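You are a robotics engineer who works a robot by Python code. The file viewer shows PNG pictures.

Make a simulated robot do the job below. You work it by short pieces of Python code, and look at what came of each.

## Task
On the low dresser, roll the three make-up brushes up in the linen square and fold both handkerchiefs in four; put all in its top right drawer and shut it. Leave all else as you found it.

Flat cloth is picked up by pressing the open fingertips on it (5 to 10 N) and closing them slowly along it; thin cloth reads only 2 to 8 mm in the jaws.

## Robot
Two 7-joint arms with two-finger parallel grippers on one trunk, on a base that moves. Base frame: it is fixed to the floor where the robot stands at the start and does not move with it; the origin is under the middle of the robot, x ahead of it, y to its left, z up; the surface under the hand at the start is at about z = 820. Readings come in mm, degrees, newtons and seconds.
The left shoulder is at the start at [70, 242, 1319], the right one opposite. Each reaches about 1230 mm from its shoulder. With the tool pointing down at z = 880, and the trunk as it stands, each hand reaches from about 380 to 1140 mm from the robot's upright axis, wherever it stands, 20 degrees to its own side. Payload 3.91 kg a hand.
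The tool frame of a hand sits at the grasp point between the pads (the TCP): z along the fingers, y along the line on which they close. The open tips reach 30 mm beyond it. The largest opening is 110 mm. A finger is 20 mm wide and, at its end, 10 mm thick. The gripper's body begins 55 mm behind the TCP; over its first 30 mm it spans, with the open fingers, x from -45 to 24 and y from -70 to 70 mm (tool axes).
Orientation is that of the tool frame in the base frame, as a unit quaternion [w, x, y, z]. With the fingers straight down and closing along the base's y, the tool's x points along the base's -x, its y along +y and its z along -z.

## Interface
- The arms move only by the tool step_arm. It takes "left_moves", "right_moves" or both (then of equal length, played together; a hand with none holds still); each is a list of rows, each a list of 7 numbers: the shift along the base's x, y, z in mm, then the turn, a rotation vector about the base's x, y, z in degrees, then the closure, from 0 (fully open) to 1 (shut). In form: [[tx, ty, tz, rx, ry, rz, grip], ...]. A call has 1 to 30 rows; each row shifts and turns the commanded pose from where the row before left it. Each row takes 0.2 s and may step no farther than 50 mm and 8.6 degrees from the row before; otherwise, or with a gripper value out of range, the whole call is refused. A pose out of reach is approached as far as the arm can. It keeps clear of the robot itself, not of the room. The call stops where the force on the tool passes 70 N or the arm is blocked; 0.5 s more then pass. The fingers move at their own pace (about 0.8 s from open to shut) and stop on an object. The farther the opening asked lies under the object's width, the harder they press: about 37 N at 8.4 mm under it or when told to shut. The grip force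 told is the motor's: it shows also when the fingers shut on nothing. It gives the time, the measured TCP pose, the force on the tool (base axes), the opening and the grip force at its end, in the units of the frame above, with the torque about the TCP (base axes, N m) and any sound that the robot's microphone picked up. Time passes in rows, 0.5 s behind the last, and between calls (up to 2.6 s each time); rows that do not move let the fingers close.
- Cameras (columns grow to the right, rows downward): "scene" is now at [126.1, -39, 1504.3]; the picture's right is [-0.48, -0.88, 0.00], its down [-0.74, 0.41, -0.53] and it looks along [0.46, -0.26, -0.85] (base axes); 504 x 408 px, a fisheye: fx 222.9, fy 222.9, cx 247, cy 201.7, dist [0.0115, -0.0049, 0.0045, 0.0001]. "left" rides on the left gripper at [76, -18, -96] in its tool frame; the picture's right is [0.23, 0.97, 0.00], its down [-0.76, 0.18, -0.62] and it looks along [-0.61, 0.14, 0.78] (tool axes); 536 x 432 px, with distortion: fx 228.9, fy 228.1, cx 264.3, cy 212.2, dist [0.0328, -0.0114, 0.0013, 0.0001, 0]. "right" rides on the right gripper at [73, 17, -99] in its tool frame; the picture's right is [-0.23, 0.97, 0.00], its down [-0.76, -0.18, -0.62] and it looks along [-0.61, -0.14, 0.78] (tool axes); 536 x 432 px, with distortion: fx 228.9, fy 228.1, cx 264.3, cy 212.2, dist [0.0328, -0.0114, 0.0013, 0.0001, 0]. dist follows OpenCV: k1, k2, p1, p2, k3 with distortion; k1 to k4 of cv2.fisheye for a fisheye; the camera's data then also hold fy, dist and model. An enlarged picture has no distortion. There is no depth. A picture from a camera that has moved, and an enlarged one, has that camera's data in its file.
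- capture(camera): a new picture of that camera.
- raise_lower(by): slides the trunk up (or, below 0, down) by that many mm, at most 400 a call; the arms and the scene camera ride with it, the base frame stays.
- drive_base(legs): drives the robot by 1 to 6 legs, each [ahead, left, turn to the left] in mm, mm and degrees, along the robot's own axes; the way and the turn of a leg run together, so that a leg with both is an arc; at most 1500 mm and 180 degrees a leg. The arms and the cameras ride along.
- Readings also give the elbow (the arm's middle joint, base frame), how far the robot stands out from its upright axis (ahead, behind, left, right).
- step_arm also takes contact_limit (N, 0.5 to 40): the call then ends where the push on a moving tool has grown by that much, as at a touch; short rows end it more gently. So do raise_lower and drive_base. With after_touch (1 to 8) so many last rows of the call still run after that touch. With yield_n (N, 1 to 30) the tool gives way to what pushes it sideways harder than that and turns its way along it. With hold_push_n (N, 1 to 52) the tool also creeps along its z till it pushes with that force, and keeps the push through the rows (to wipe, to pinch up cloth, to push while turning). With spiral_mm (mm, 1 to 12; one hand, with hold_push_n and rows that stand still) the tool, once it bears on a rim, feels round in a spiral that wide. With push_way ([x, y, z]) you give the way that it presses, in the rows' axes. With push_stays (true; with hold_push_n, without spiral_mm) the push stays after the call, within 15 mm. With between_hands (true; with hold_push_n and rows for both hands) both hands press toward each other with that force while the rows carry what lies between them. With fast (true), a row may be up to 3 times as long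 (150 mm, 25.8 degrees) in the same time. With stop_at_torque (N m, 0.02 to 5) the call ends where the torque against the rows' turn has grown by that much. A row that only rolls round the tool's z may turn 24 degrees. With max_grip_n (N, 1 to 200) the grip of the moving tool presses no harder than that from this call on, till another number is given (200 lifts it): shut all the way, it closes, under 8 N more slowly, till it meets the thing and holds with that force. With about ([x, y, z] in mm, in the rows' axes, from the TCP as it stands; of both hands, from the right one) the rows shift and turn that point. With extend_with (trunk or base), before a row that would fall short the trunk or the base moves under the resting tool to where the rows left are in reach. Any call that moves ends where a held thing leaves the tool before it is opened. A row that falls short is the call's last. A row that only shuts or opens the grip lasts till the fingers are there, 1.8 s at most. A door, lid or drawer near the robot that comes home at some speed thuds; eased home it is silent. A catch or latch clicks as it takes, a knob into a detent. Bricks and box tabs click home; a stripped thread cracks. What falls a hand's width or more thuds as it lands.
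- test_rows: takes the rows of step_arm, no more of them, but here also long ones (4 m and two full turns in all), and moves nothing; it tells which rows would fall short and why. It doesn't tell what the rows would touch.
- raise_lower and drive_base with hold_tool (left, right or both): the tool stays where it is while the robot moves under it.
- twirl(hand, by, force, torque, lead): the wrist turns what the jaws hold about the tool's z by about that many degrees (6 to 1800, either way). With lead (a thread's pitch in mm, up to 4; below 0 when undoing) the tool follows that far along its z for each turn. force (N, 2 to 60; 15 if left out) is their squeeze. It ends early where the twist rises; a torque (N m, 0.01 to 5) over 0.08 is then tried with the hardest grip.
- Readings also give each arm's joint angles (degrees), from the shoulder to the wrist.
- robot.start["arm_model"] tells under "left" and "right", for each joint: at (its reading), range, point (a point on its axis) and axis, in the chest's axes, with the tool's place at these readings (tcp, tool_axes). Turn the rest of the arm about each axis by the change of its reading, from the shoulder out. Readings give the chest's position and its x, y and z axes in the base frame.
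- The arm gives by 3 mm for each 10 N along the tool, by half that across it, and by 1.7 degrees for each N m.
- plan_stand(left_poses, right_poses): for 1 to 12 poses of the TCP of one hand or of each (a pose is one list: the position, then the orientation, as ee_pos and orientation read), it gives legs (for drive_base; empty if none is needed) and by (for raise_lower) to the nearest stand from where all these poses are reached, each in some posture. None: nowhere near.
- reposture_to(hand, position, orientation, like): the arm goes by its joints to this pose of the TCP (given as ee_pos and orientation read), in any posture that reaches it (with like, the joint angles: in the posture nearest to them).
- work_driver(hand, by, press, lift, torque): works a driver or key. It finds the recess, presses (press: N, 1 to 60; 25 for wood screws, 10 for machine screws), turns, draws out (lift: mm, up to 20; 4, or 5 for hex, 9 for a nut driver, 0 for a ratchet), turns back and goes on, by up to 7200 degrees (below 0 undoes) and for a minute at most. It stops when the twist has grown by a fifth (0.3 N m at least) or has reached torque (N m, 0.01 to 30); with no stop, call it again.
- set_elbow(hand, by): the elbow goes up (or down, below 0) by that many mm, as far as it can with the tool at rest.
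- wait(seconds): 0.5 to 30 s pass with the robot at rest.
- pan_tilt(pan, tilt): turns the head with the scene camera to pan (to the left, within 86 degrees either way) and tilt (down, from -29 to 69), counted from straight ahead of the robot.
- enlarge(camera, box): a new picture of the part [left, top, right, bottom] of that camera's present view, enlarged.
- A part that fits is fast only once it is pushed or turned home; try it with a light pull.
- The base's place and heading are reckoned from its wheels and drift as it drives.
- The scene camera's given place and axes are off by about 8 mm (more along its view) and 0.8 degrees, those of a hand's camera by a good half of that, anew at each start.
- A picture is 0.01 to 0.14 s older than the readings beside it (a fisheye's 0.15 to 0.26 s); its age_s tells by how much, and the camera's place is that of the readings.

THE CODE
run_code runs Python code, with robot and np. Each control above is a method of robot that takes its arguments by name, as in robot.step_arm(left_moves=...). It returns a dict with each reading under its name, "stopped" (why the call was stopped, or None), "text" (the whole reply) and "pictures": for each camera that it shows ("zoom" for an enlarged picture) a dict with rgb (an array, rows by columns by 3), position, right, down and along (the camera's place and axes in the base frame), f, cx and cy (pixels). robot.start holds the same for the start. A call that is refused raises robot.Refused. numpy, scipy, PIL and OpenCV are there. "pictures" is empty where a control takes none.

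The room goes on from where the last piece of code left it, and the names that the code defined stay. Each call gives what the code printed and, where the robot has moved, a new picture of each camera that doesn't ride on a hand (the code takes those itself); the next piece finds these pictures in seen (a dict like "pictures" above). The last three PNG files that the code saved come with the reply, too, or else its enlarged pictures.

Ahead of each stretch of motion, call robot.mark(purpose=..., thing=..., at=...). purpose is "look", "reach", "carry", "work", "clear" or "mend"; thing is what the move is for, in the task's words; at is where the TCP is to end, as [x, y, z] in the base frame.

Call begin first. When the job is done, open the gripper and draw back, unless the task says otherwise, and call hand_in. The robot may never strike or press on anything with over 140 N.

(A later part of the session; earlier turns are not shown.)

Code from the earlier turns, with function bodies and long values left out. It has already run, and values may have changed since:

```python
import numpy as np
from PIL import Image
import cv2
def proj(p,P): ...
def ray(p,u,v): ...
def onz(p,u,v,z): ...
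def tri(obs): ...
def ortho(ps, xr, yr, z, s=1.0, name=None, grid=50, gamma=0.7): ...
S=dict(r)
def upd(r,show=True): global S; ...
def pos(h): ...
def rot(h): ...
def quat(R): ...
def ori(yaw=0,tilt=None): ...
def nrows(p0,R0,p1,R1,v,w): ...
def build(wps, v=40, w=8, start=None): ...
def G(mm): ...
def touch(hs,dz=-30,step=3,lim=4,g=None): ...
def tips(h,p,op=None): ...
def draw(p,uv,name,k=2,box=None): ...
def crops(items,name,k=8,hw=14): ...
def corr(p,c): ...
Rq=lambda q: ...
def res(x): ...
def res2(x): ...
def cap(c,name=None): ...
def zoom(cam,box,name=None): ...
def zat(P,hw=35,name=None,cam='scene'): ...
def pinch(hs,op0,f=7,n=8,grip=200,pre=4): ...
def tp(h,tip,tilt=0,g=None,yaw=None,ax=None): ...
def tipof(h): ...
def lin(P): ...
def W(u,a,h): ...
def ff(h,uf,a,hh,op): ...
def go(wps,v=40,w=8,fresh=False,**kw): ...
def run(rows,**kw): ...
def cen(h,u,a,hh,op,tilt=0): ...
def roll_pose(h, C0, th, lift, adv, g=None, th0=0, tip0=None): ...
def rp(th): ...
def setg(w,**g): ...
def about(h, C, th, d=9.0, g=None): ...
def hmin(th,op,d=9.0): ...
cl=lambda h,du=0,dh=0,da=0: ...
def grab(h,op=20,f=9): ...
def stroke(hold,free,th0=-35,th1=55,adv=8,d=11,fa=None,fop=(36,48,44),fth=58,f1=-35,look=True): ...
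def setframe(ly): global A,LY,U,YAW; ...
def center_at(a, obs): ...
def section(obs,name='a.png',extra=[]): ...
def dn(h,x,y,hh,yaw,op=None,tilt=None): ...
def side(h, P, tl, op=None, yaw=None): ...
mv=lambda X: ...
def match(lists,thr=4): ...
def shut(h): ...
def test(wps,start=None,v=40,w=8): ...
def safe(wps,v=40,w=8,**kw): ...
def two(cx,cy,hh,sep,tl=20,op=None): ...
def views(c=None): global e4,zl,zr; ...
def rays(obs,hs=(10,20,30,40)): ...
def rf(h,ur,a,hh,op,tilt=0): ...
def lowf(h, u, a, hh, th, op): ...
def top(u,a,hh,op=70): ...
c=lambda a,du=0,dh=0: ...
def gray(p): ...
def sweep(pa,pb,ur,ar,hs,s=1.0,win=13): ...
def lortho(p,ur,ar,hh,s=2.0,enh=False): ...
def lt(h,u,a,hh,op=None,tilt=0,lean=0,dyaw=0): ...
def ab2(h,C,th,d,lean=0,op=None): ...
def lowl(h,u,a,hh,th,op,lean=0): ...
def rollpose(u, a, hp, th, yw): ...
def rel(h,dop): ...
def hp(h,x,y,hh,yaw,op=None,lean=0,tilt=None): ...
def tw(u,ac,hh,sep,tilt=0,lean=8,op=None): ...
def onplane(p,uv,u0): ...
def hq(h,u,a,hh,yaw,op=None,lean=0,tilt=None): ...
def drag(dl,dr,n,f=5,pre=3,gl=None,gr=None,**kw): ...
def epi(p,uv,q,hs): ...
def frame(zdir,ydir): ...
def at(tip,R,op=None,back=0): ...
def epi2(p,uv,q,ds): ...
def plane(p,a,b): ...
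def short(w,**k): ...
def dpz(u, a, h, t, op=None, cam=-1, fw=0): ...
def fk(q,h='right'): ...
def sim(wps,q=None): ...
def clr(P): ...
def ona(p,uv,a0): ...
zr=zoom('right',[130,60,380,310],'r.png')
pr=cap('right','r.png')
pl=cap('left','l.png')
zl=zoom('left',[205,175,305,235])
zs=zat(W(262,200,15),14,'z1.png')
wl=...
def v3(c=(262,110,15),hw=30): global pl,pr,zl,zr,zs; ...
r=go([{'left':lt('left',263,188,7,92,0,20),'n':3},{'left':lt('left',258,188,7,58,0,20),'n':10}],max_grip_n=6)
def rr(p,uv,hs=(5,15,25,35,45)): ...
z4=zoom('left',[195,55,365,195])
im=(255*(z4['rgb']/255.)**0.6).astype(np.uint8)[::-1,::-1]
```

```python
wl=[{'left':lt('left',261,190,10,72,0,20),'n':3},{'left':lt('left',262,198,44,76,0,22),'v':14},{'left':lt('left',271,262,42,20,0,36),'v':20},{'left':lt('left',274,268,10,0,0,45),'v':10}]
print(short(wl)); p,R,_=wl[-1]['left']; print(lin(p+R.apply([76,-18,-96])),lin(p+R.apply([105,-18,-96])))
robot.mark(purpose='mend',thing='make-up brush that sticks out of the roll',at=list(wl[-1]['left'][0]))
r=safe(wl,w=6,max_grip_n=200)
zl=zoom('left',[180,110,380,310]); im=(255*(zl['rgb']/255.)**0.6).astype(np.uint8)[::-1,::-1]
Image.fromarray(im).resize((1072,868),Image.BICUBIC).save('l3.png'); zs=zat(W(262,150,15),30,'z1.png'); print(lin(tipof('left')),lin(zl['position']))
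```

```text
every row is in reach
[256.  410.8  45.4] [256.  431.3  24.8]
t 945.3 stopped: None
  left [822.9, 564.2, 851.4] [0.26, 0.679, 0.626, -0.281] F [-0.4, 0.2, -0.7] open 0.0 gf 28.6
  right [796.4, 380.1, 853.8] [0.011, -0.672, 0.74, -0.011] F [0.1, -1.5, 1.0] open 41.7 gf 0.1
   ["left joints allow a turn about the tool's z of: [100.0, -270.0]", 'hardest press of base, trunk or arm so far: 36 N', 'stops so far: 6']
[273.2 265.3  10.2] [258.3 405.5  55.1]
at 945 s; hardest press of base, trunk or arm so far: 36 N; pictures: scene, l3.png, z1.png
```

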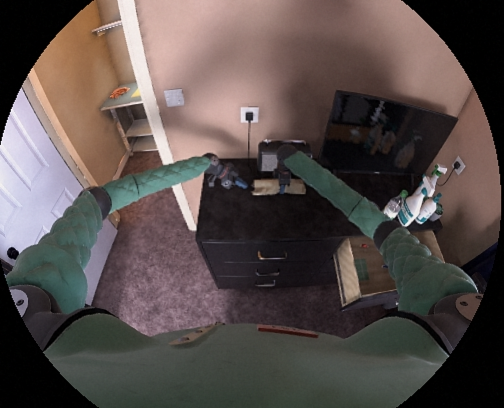

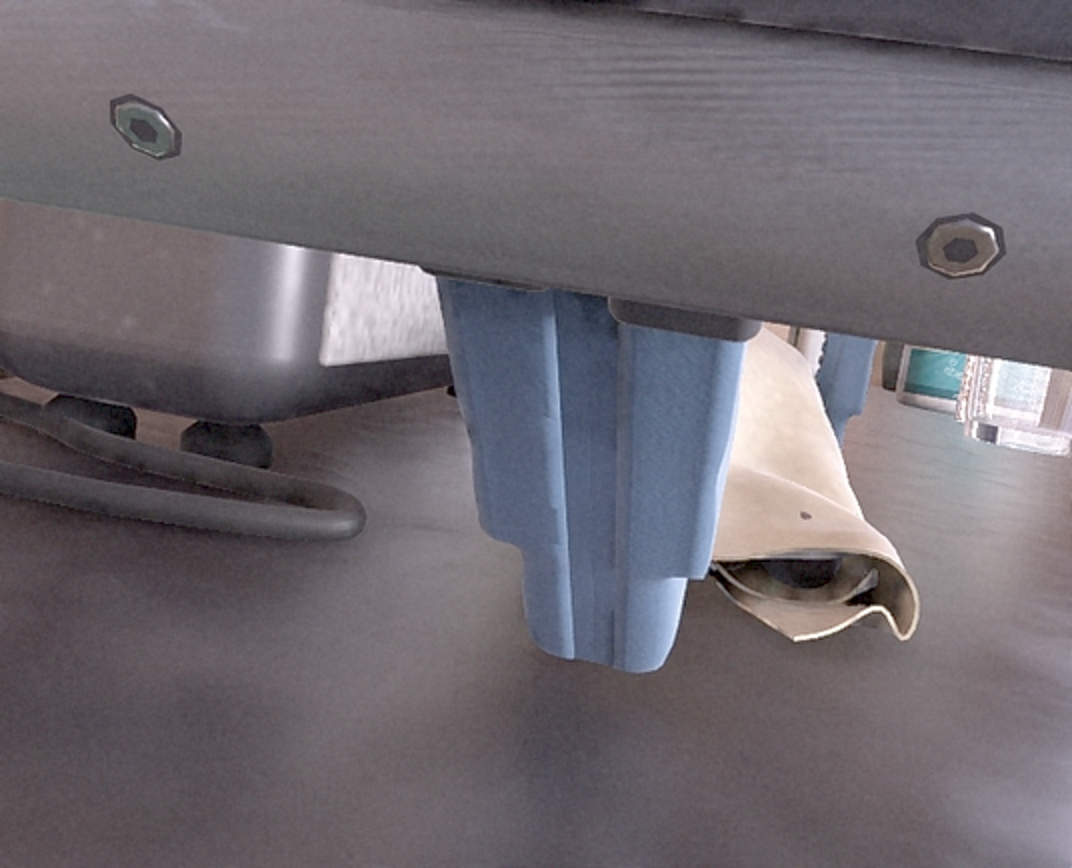

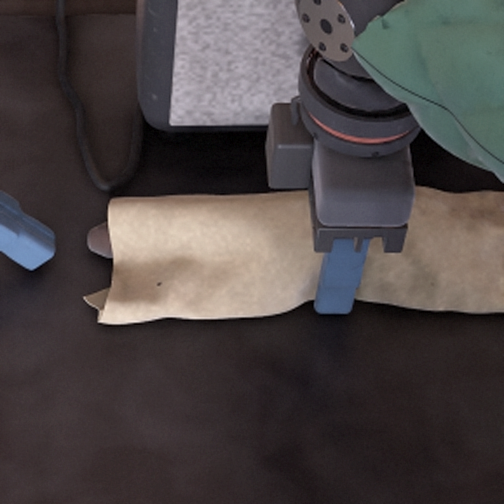

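```python
rr(zs,(87,240),(8,12,16,20)); rr(zs,(110,240),(15,25,30)); rr(zs,(108,200),(15,25,30,40))
tipP=lin(onz(zs,87,240,833)); print(tipP)
uu=float(np.clip(tipP[0],268,282))
r=go([{'left':lt('left',uu,252,10,None,0,45),'v':8},{'left':lt('left',uu-1,219,10,None,0,45),'v':5}])
zs=zat(W(262,150,15),30,'z1.png'); print(lin(tipof('left')),S['left_force'])
zl=zoom('left',[180,110,380,310]); im=(255*(zl['rgb']/255.)**0.6).astype(np.uint8)[::-1,::-1]
Image.fromarray(im).resize((1072,868),Image.BICUBIC).save('l3.png'); pr=cap('right','r.png')
```

```text
(87, 240) [(284, 241), (280, 242), (277, 242), (273, 242)]
(110, 240) [(277, 228), (269, 229), (264, 229)]
(108, 200) [(309, 229), (299, 229), (295, 229), (286, 230)]
[279.3 241.6  13. ]
t 947.8 stopped: None
  left [823.0, 514.3, 852.0] [0.259, 0.68, 0.626, -0.28] F [-0.3, 1.1, 0.5] open 0.0 gf 28.7
  right [796.4, 379.8, 853.8] [0.012, -0.672, 0.74, -0.011] F [0.0, -1.6, 1.1] open 41.7 gf 0.0
   ["left joints allow a turn about the tool's z of: [100.0, -260.0]", 'hardest press of base, trunk or arm so far: 36 N', 'stops so far: 6']
[277.2 215.6  10.7] [-0.3, 1.1, 0.5]
at 948 s; hardest press of base, trunk or arm so far: 36 N; pictures: scene, z1.png, l3.png, r.png
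```

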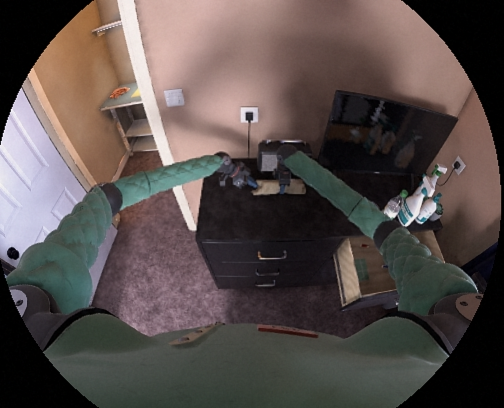

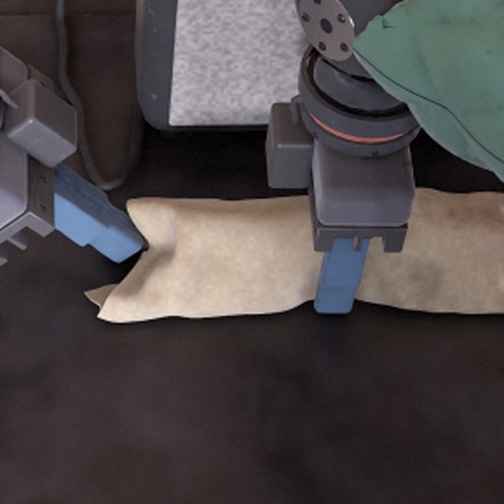

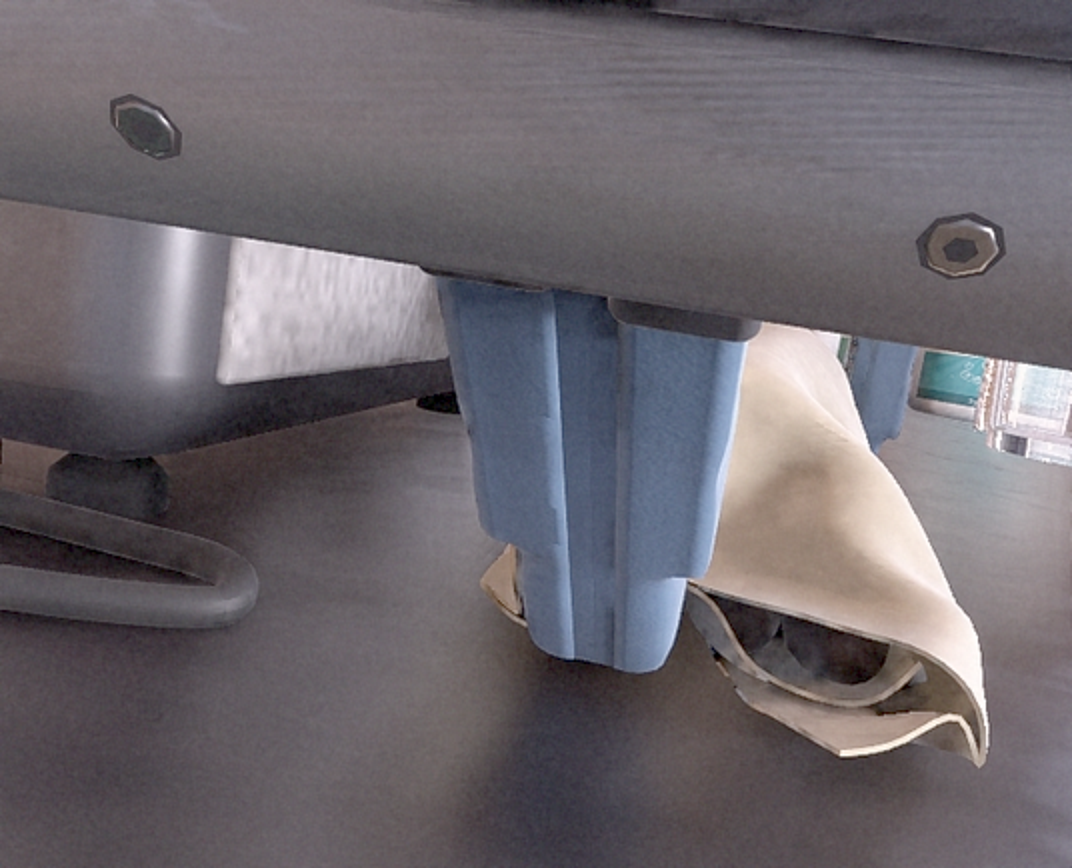

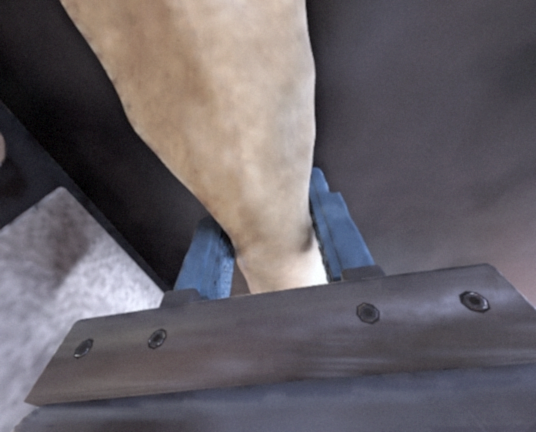

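```python
r=go([{'left':lt('left',276,246,13,0,0,44),'v':10},{'left':lt('left',266,262,30,96,0,38),'n':4}])
pl=cap('left'); u,v=proj(pl,W(265,225,15)); zl=zoom('left',[u-75,v-55,u+75,v+55]); im=(255*(zl['rgb']/255.)**0.55).astype(np.uint8)[::-1,::-1]
Image.fromarray(im).resize((1340,1085),Image.BICUBIC).save('l3.png'); zs=zat(W(262,120,15),30,'z1.png'); print(lin(zl['position']))
```

```text
t 949.8 stopped: None
  left [813.8, 555.7, 874.0] [0.222, 0.694, 0.642, -0.238] F [-0.3, 0.4, -0.5] open 95.9 gf 0.0
  right [796.3, 380.1, 853.8] [0.011, -0.672, 0.74, -0.011] F [0.0, -1.4, 0.8] open 41.7 gf 0.0
   ["left joints allow a turn about the tool's z of: [110.0, -260.0]", 'hardest press of base, trunk or arm so far: 36 N', 'stops so far: 6']
[249.7 392.4  91.9]
at 950 s; hardest press of base, trunk or arm so far: 36 N; pictures: scene, l3.png, z1.png
```

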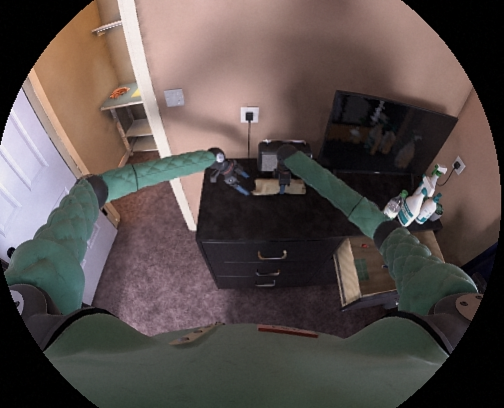

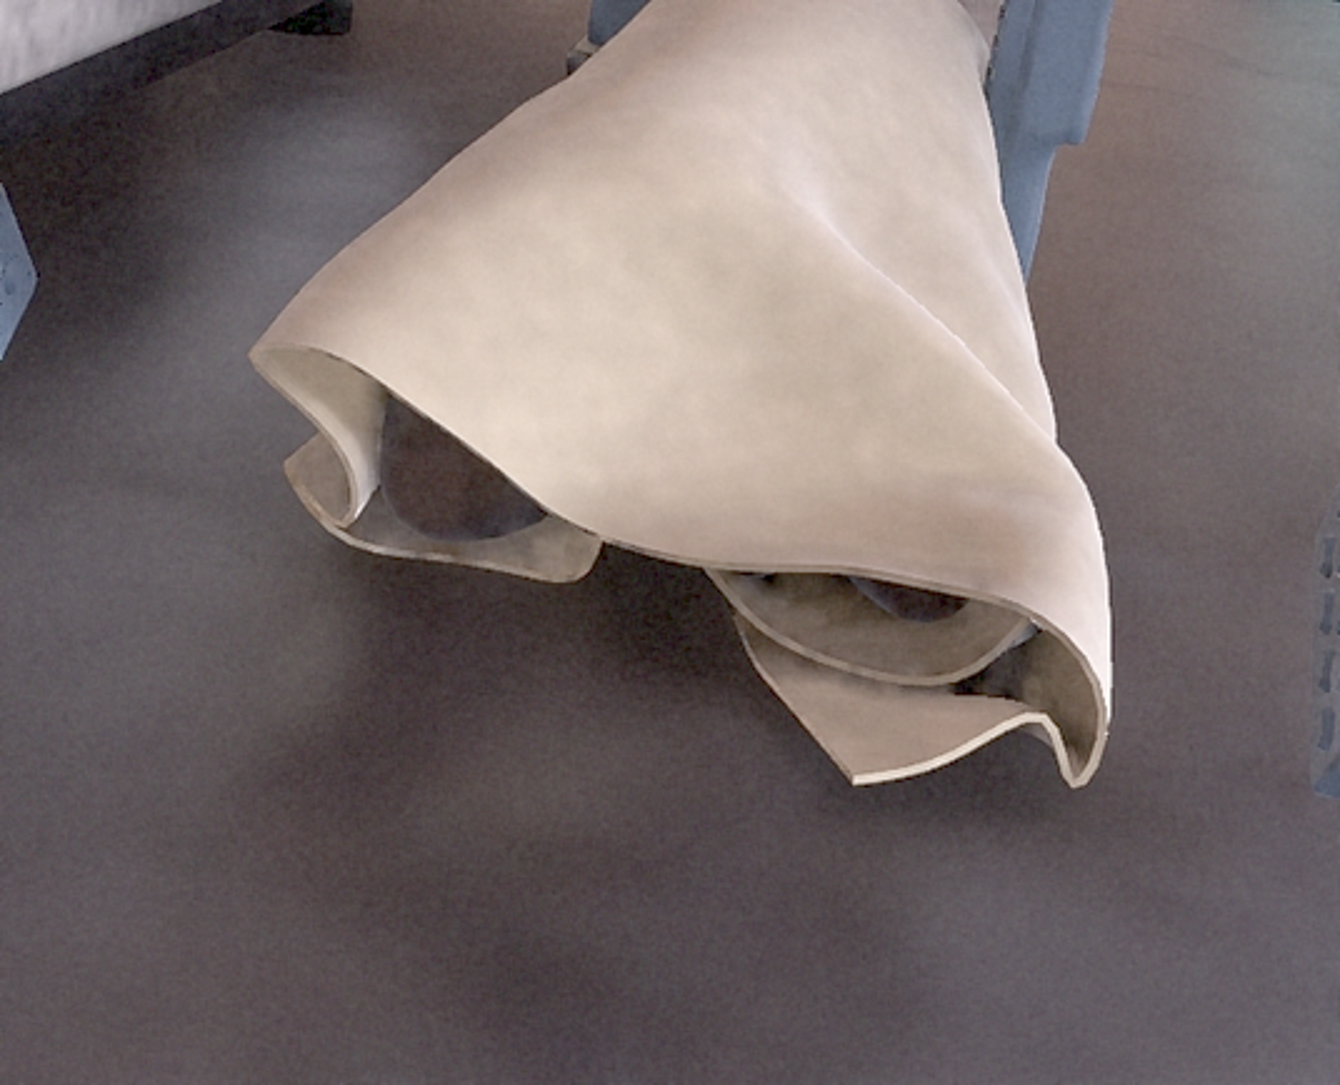

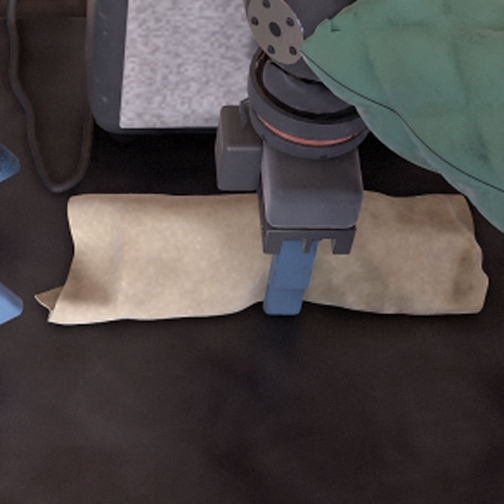

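```python
u,v=proj(pl,W(262,110,30)); zl=zoom('left',[u-45,v-35,u+45,v+35]); 
im=(255*(zl['rgb']/255.)**0.7).astype(np.uint8).copy()
for hh in (0,20,40,60):
    for uu in (241,262,283):
        x,y=proj(zl,W(uu,110,hh)); cv2.circle(im,(int(x),int(y)),3,(255,0,0) if hh in (0,40) else (0,255,0),-1)
Image.fromarray(im[::-1,::-1]).resize((1072,868),Image.BICUBIC).save('l3.png')
zr=zoom('right',[110,0,410,300]); zs=zat(W(262,60,20),16,'z1.png')
us,As,H,Cm=sweep(zs,zr,(215,320),(10,70),np.arange(0,65,1.0),1.5,11)
aa=list(range(65,10,-10))
for u_ in range(315,215,-6):
    i=np.argmin(abs(us-u_)); print('%4d'%u_,' '.join(('%4d'%H[i,j] if Cm[i,j]>0.5 else '   .') for j in [np.argmin(abs(As-a)) for a in aa]))
print('    ',' '.join('%4d'%a for a in aa))
Image.fromarray((255*(zr['rgb']/255.)**0.8).astype(np.uint8)).resize((1072,868),Image.BICUBIC).save('r.png')
```

```text
315    .    .   23   20   15    5
 309    .    .   24   19   17   13
 303    .    .   23   18   17   16
 297    .    .   24   19   18   19
 291    .    .   28   24   23   24
 285    .    .    .    .    .    .
 279    .    .    .    .    .    .
 273    .    .    .   36    .    .
 267    .    .   54   38    .    .
 261    .    .    .    .    .    .
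 255    .    .    .    .    .    .
 249    .    .    .    .    .    .
 243    8    7    6    6    .    .
 237    8    7    7    6    .    .
 231    8    7    7    6    .    .
 225    8    7    7    6    .    .
 219    8    7    7    5    .    .
       65   55   45   35   25   15
at 950 s; hardest press of base, trunk or arm so far: 36 N; pictures: l3.png, z1.png, r.png
```

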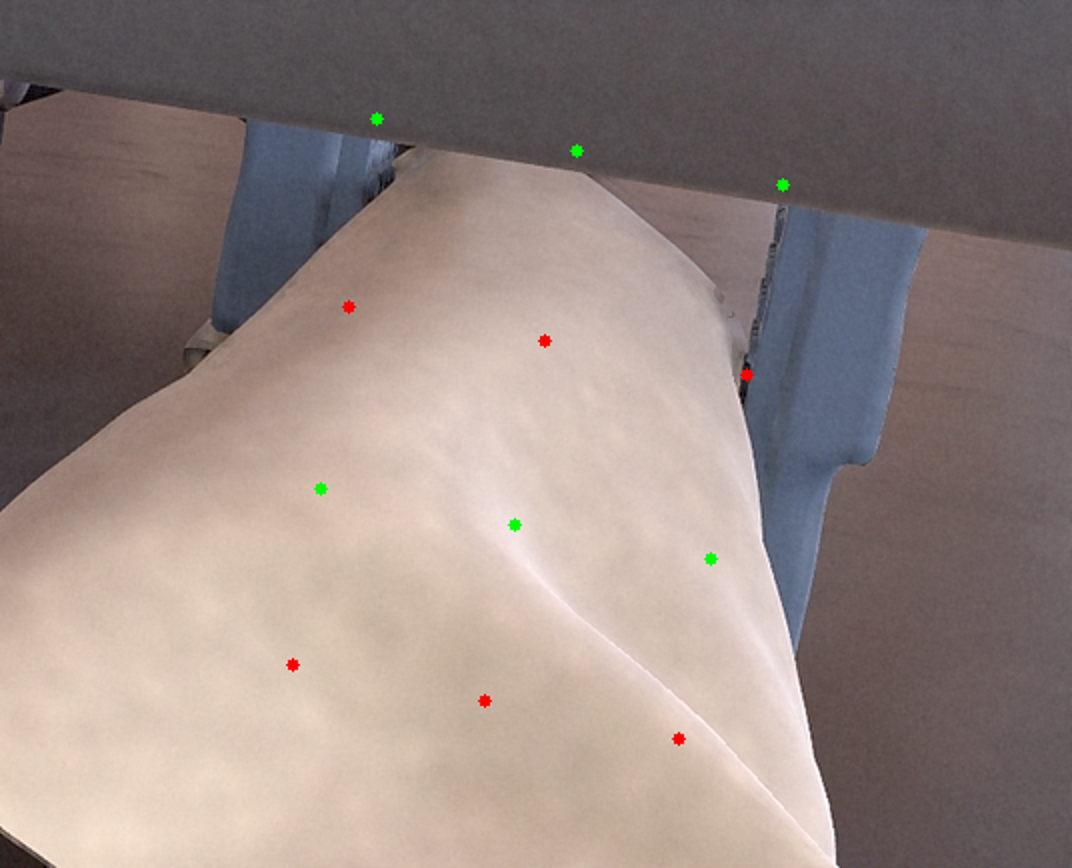

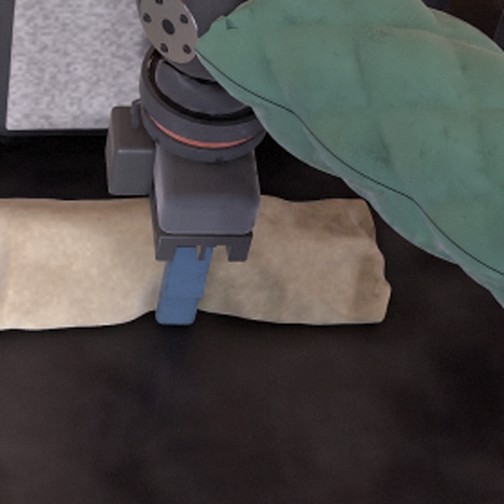

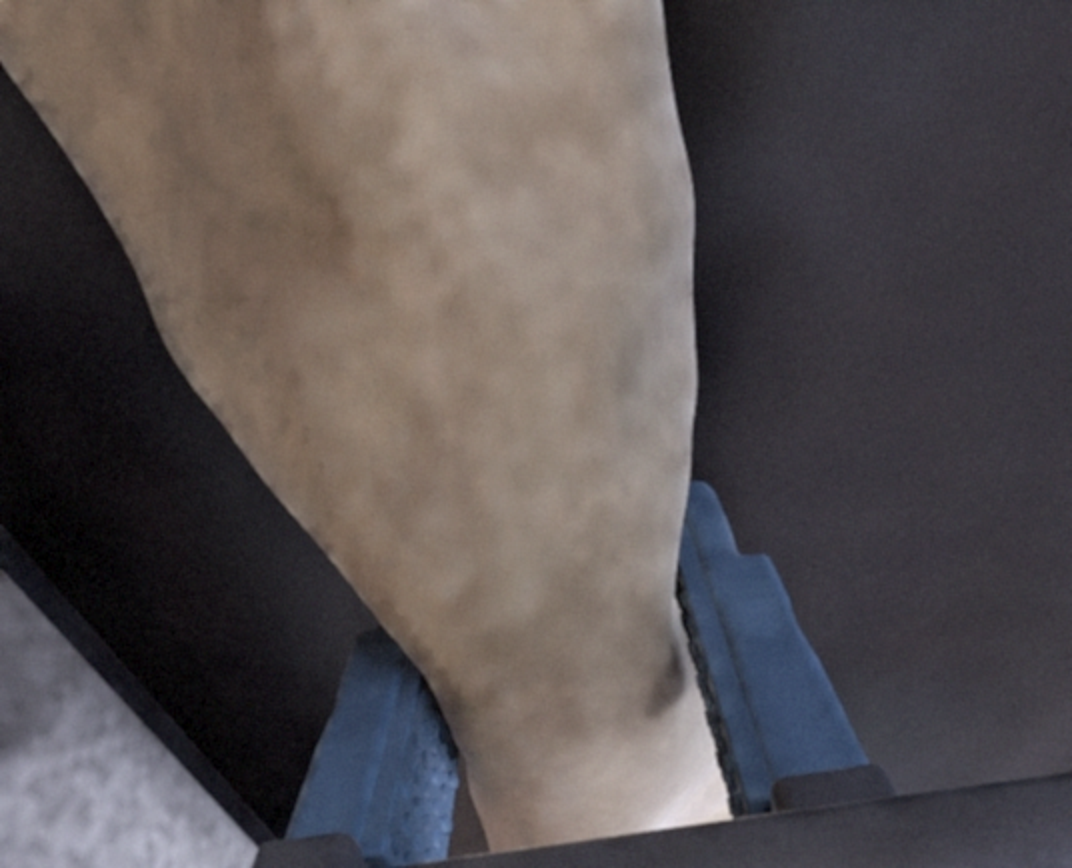

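```python
robot.mark(purpose='mend',thing='linen roll with the brushes',at=list(lt('right',264,102,39,0,-2,0,-1)[0]))
r=go([{'right':lt('right',263,102,22,None,-2,0,-1),'v':7},{'right':lt('right',264,102,39,None,-2,0,-1),'v':7}],fresh=True,show=False)
def lview(c=(262,150,25),hw=70,hv=55):
    global pl,zl,zs,zr
    pl=cap('left'); u,v=proj(pl,W(*c)); zl=zoom('left',[u-hw,v-hv,u+hw,v+hv]); im=(255*(zl['rgb']/255.)**0.6).astype(np.uint8)[::-1,::-1]
    Image.fromarray(im).resize((1072,868),Image.BICUBIC).save('l3.png'); zs=zat(W(c[0],110,15),32,'z1.png'); zr=zoom('right',[110,0,410,300],'r.png')
    print('L',lin(tipof('left')).round(1),S['left_opening'],S['left_gripper_force'],'R',lin(tipof('right')).round(1),S['right_opening'],S['right_gripper_force'])
lview()
```

```text
L [265.2 258.7  30.3] 95.9 0.1 R [264.2 102.4  38.6] 41.7 0.1
at 952 s; hardest press of base, trunk or arm so far: 36 N; pictures: scene, l3.png, z1.png, r.png
```

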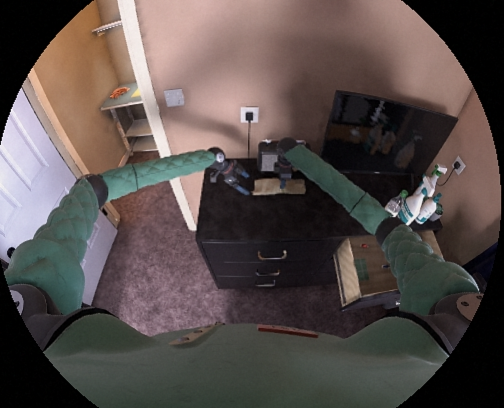

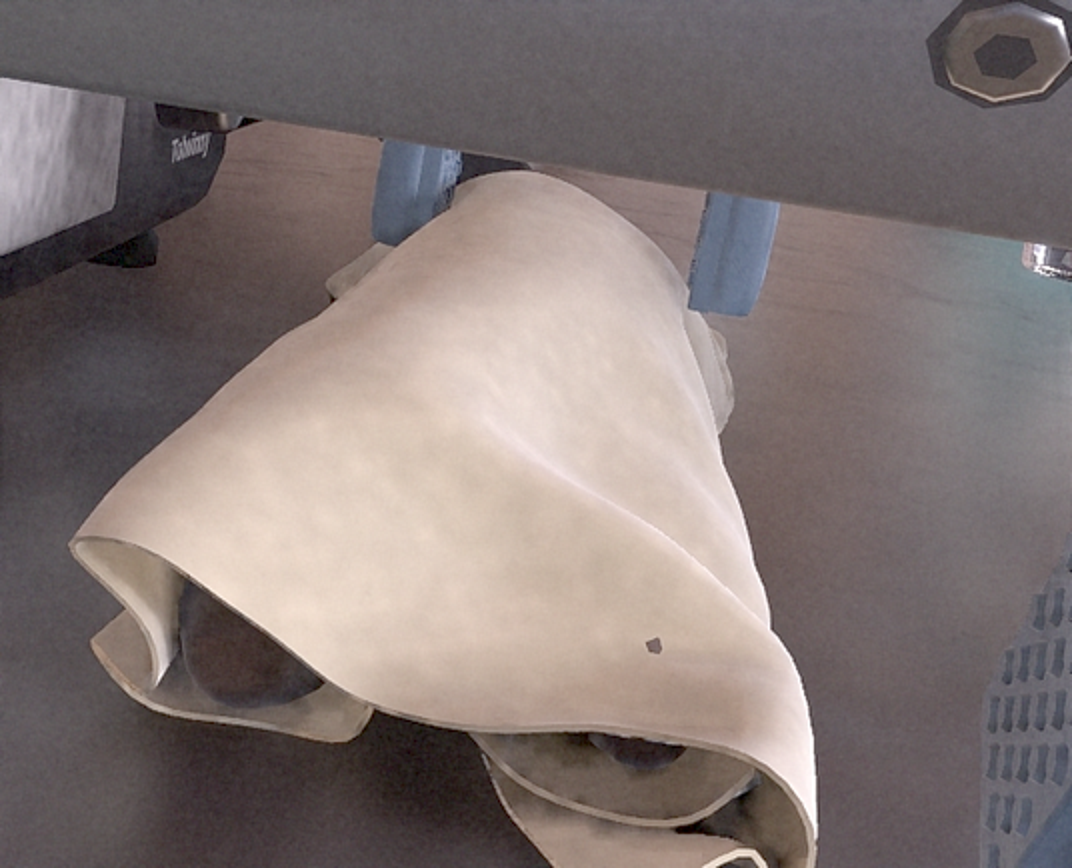

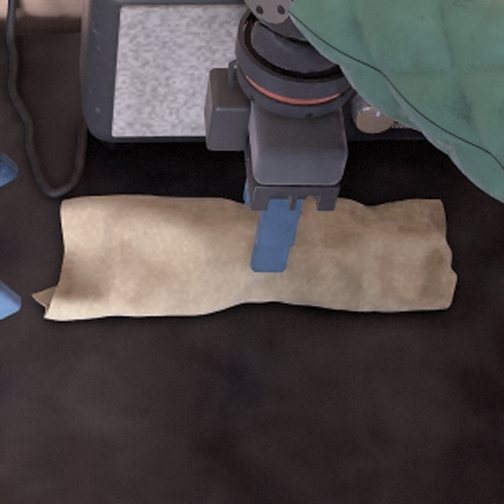

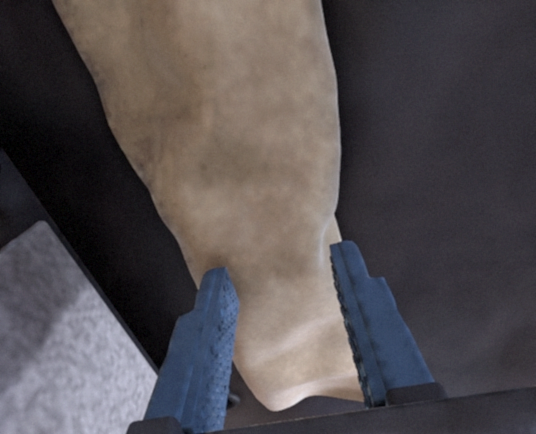

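```python
r=go([{'right':lt('right',266,102,38,0,-2,0,-1),'n':6},{'right':(None,None,1),'n':2}],max_grip_n=12,show=False)
lview()
```

```text
L [265.1 258.6  30.4] 95.9 0.2 R [265.7 102.2  38.4] 0.0 13.4
at 956 s; hardest press of base, trunk or arm so far: 36 N; pictures: scene, l3.png, z1.png, r.png
```

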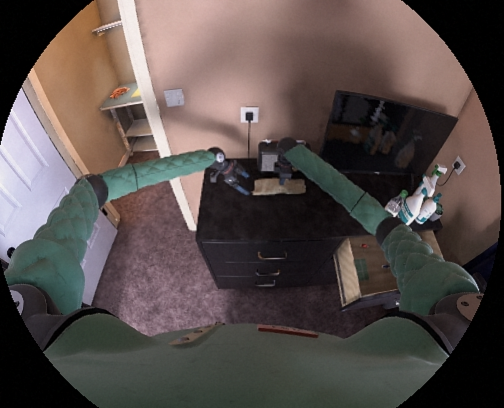

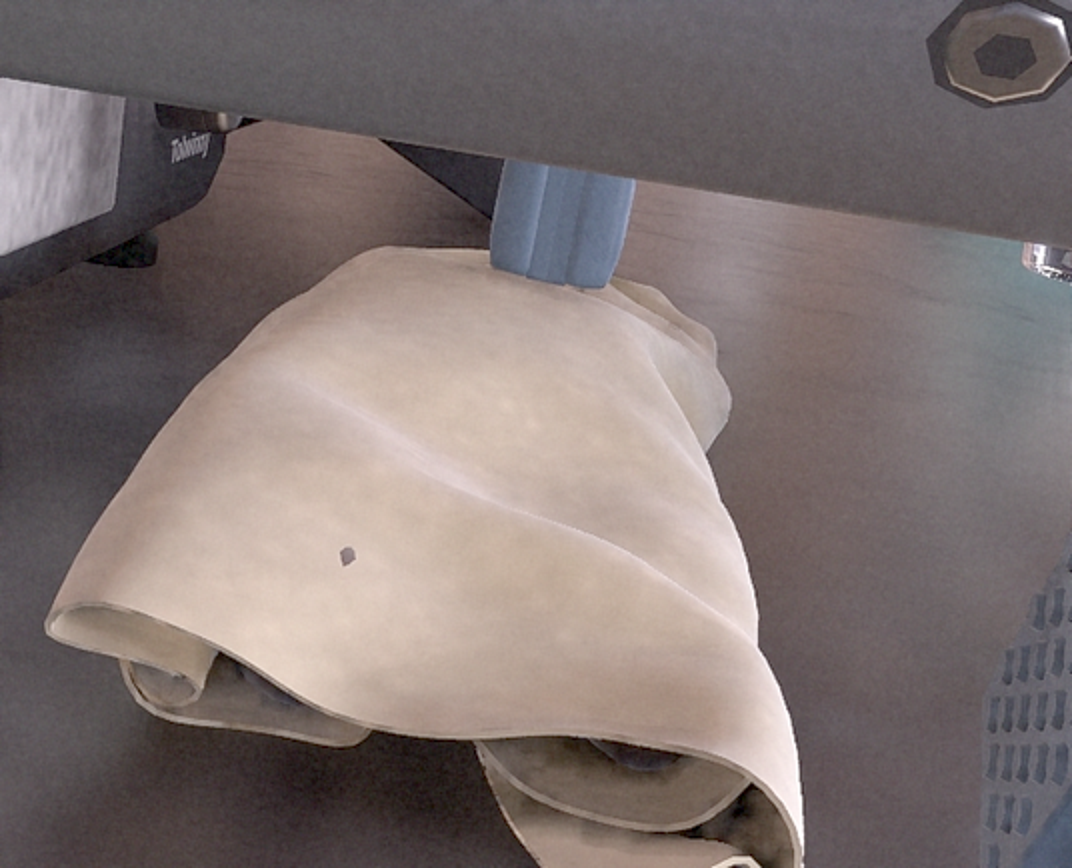

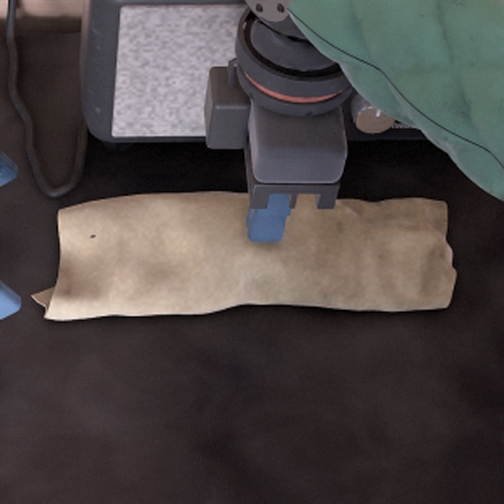

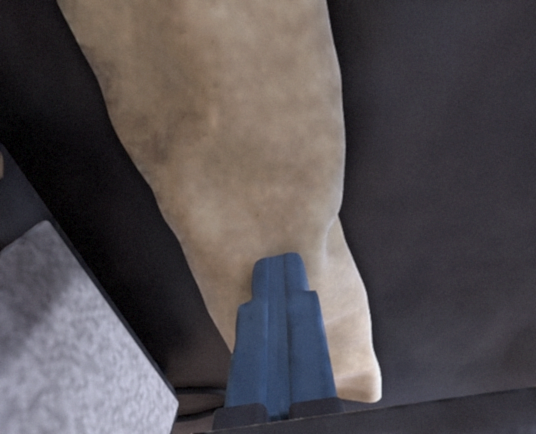

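```python
pr=cap('right'); pl=cap('left'); zs=zat(W(262,110,15),30)
Image.fromarray(np.vstack([lortho(p_,(195,340),(-50,260),hh,s=3,enh=True) for p_,hh in((pr,15),(zs,15))])).save('o.png')
w=[{'right':lt('right',270,112,50,60,-2,0),'left':lt('left',266,225,48,104,0,30),'n':3},{'right':lt('right',270,120,46,106,-3,0),'left':lt('left',266,199,44,108,-2,25),'n':3},{'right':lt('right',270,120,22,108,-3,0),'left':lt('left',266,197,24,108,-2,25),'v':12}]
print(short(w))
```

```text
every row is in reach
at 956 s; hardest press of base, trunk or arm so far: 36 N; pictures: scene, o.png
```

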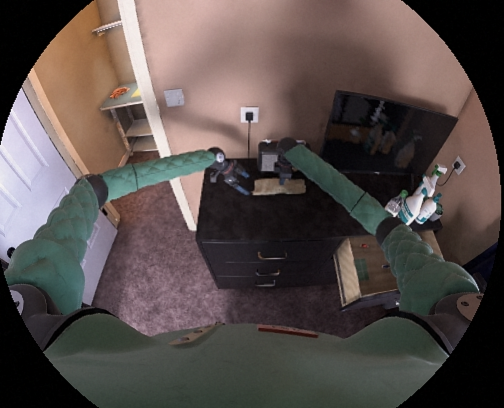

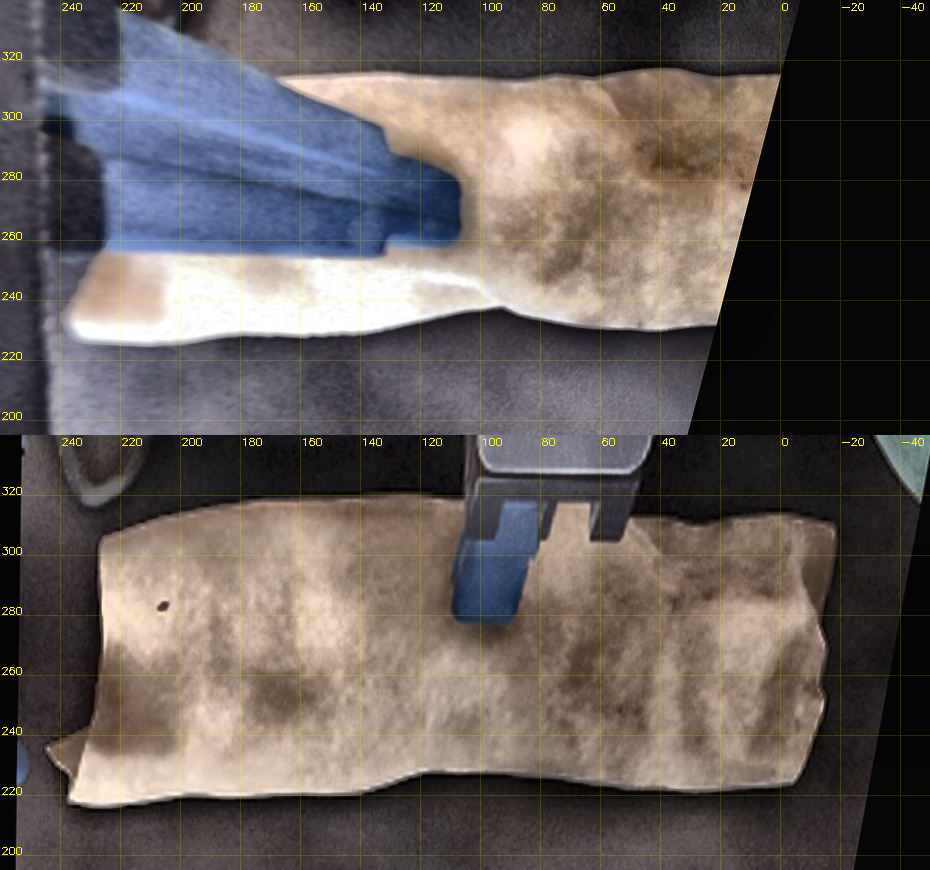

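```python
robot.mark(purpose='mend',thing='linen roll with the brushes',at=list(lt('right',268,120,4,60,-3,0)[0]))
r=safe(w,max_grip_n=200,fresh=True,show=False)
if not r['stopped']: r=go([{'right':lt('right',270,120,5.5,108,-3,0),'left':lt('left',266,197,9,108,-2,25)}],v=5,contact_limit=3,show=False)
print(r['stopped'])
if not r['stopped']:
    r=go([{'right':lt('right',269,120,5,88,-3,0),'left':lt('left',266,197,8.5,88,-2,25),'n':3},{'right':lt('right',266,120,4.2,58,-3,0),'left':lt('left',264,197,8,60,-2,25),'n':8}],show=False)
def v3(c=(262,110,15),hw=32,lb=(140,20,400,280)):
    global zs,zl,zr,pl,pr
    zs=zat(W(*c),hw,'z1.png'); pl=cap('left'); pr=cap('right')
    zl=zoom('left',lb); zr=zoom('right',[110,0,410,300],'r.png')
    im=(255*(zl['rgb']/255.)**0.65).astype(np.uint8)[::-1,::-1]; Image.fromarray(im).resize((1072,868),Image.BICUBIC).save('l3.png')
    print('L',lin(tipof('left')).round(1),S['left_opening'],S['left_gripper_force'],'R',lin(tipof('right')).round(1),S['right_opening'],S['right_gripper_force'])
v3()
```

```text
None
L [264.3 197.4   7.2] 60.1 0.4 R [266.1 120.7   4.6] 57.7 0.1
at 964 s; hardest press of base, trunk or arm so far: 36 N; pictures: scene, z1.png, r.png, l3.png
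```

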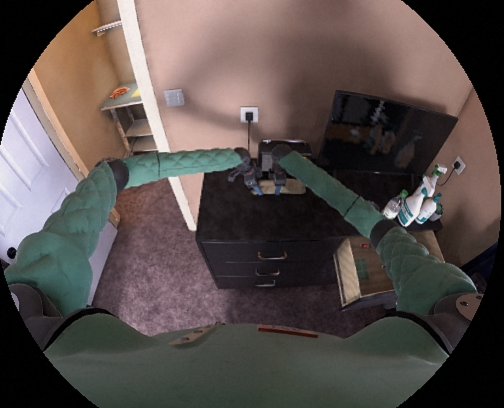

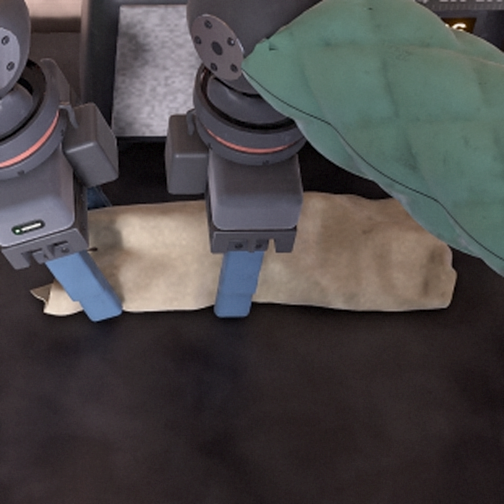

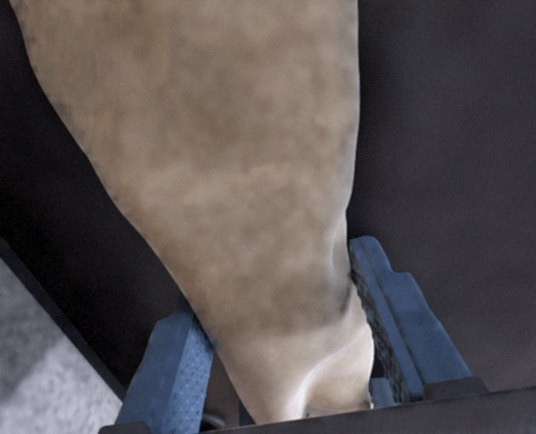

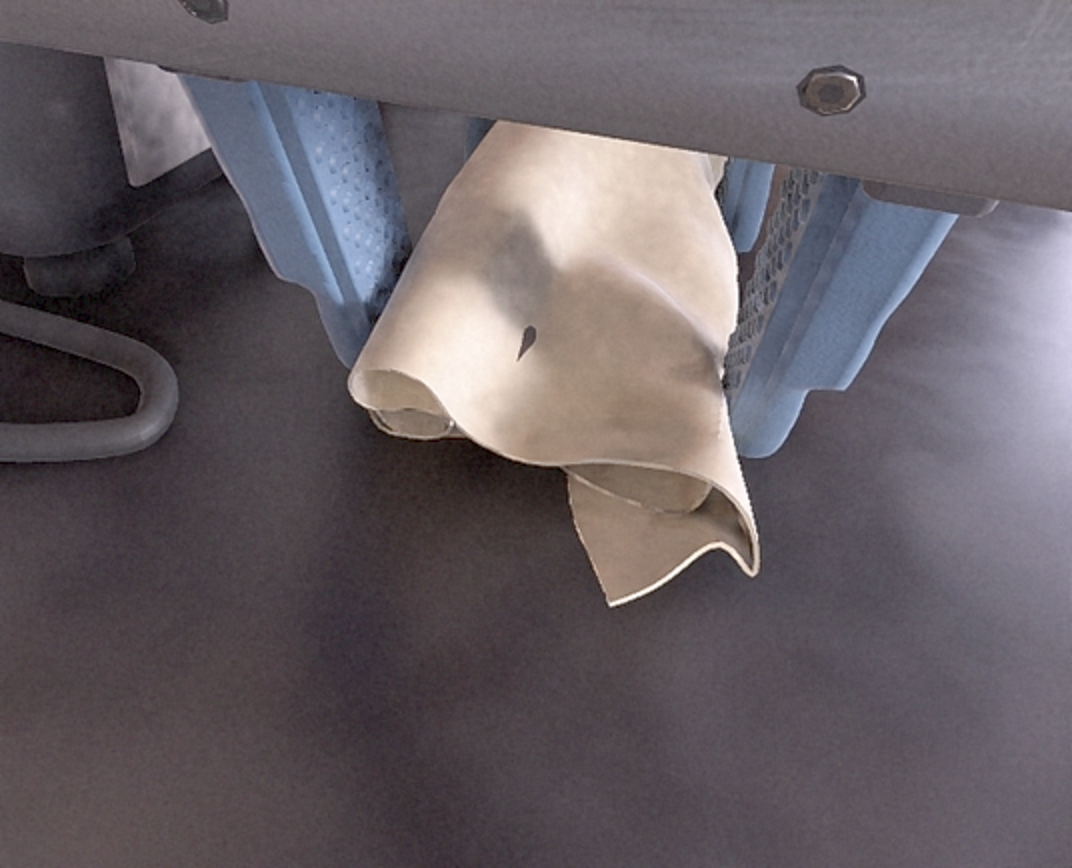

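```python
r=go([{'right':lt('right',266,120,3.6,36,-3,0),'left':lt('left',265,197,7.8,40,-2,25),'n':7}],max_grip_n=9,show=False)
v3()
```

```text
L [264.4 197.3   7.2] 45.2 0.1 R [265.8 120.3   4.4] 32.8 0.1
at 972 s; hardest press of base, trunk or arm so far: 36 N; pictures: scene, z1.png, r.png, l3.png
```

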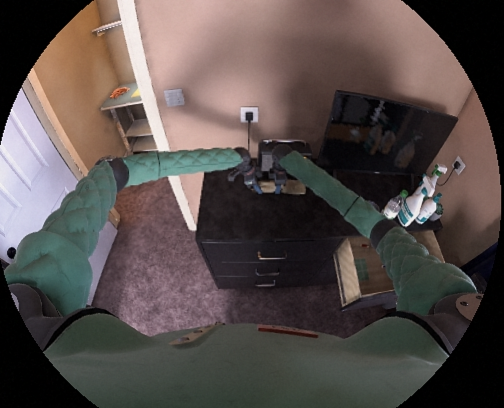

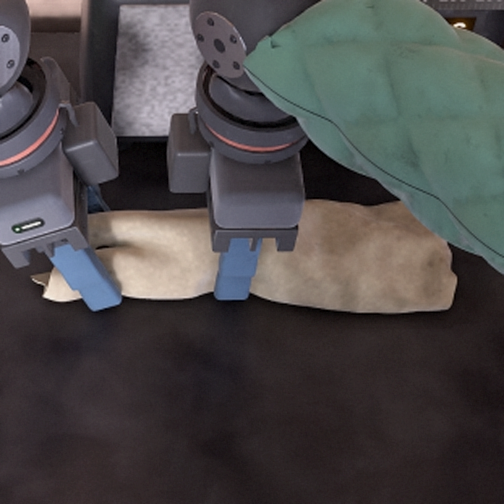

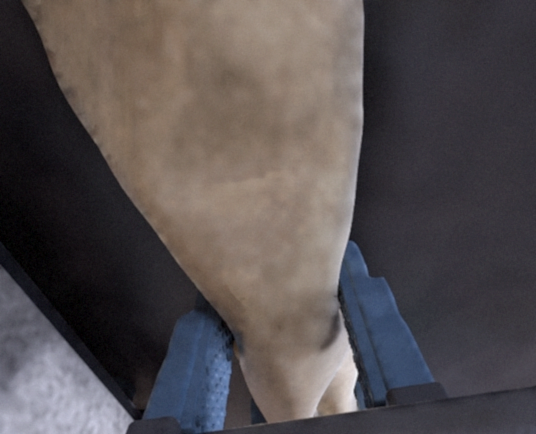

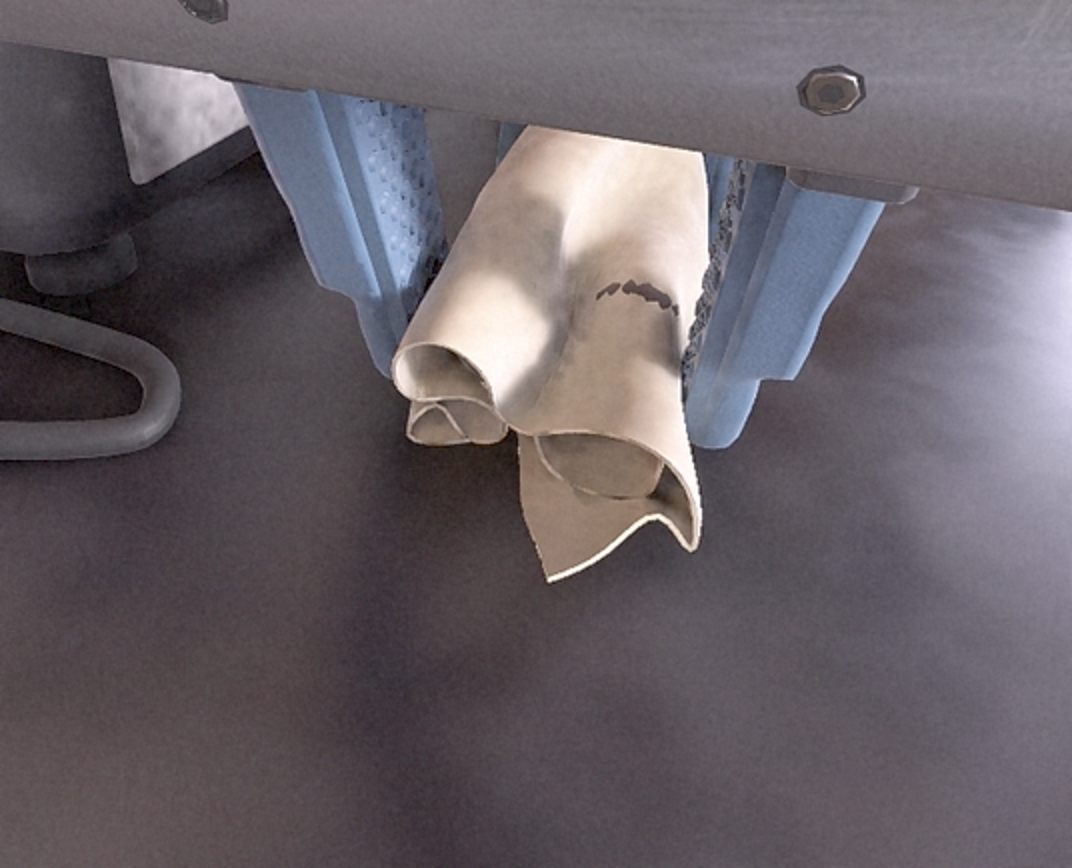

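```python
r=go([{'right':(None,None,G(10)),'left':(None,None,G(16)),'n':6},{'right':(None,None,None),'left':(None,None,None),'n':3}],max_grip_n=9,show=False)
v3()
```

```text
L [263.9 197.4   7.4] 31.6 0.1 R [265.8 120.2   4.3] 25.7 1.9
at 974 s; hardest press of base, trunk or arm so far: 36 N; pictures: scene, z1.png, r.png, l3.png
```

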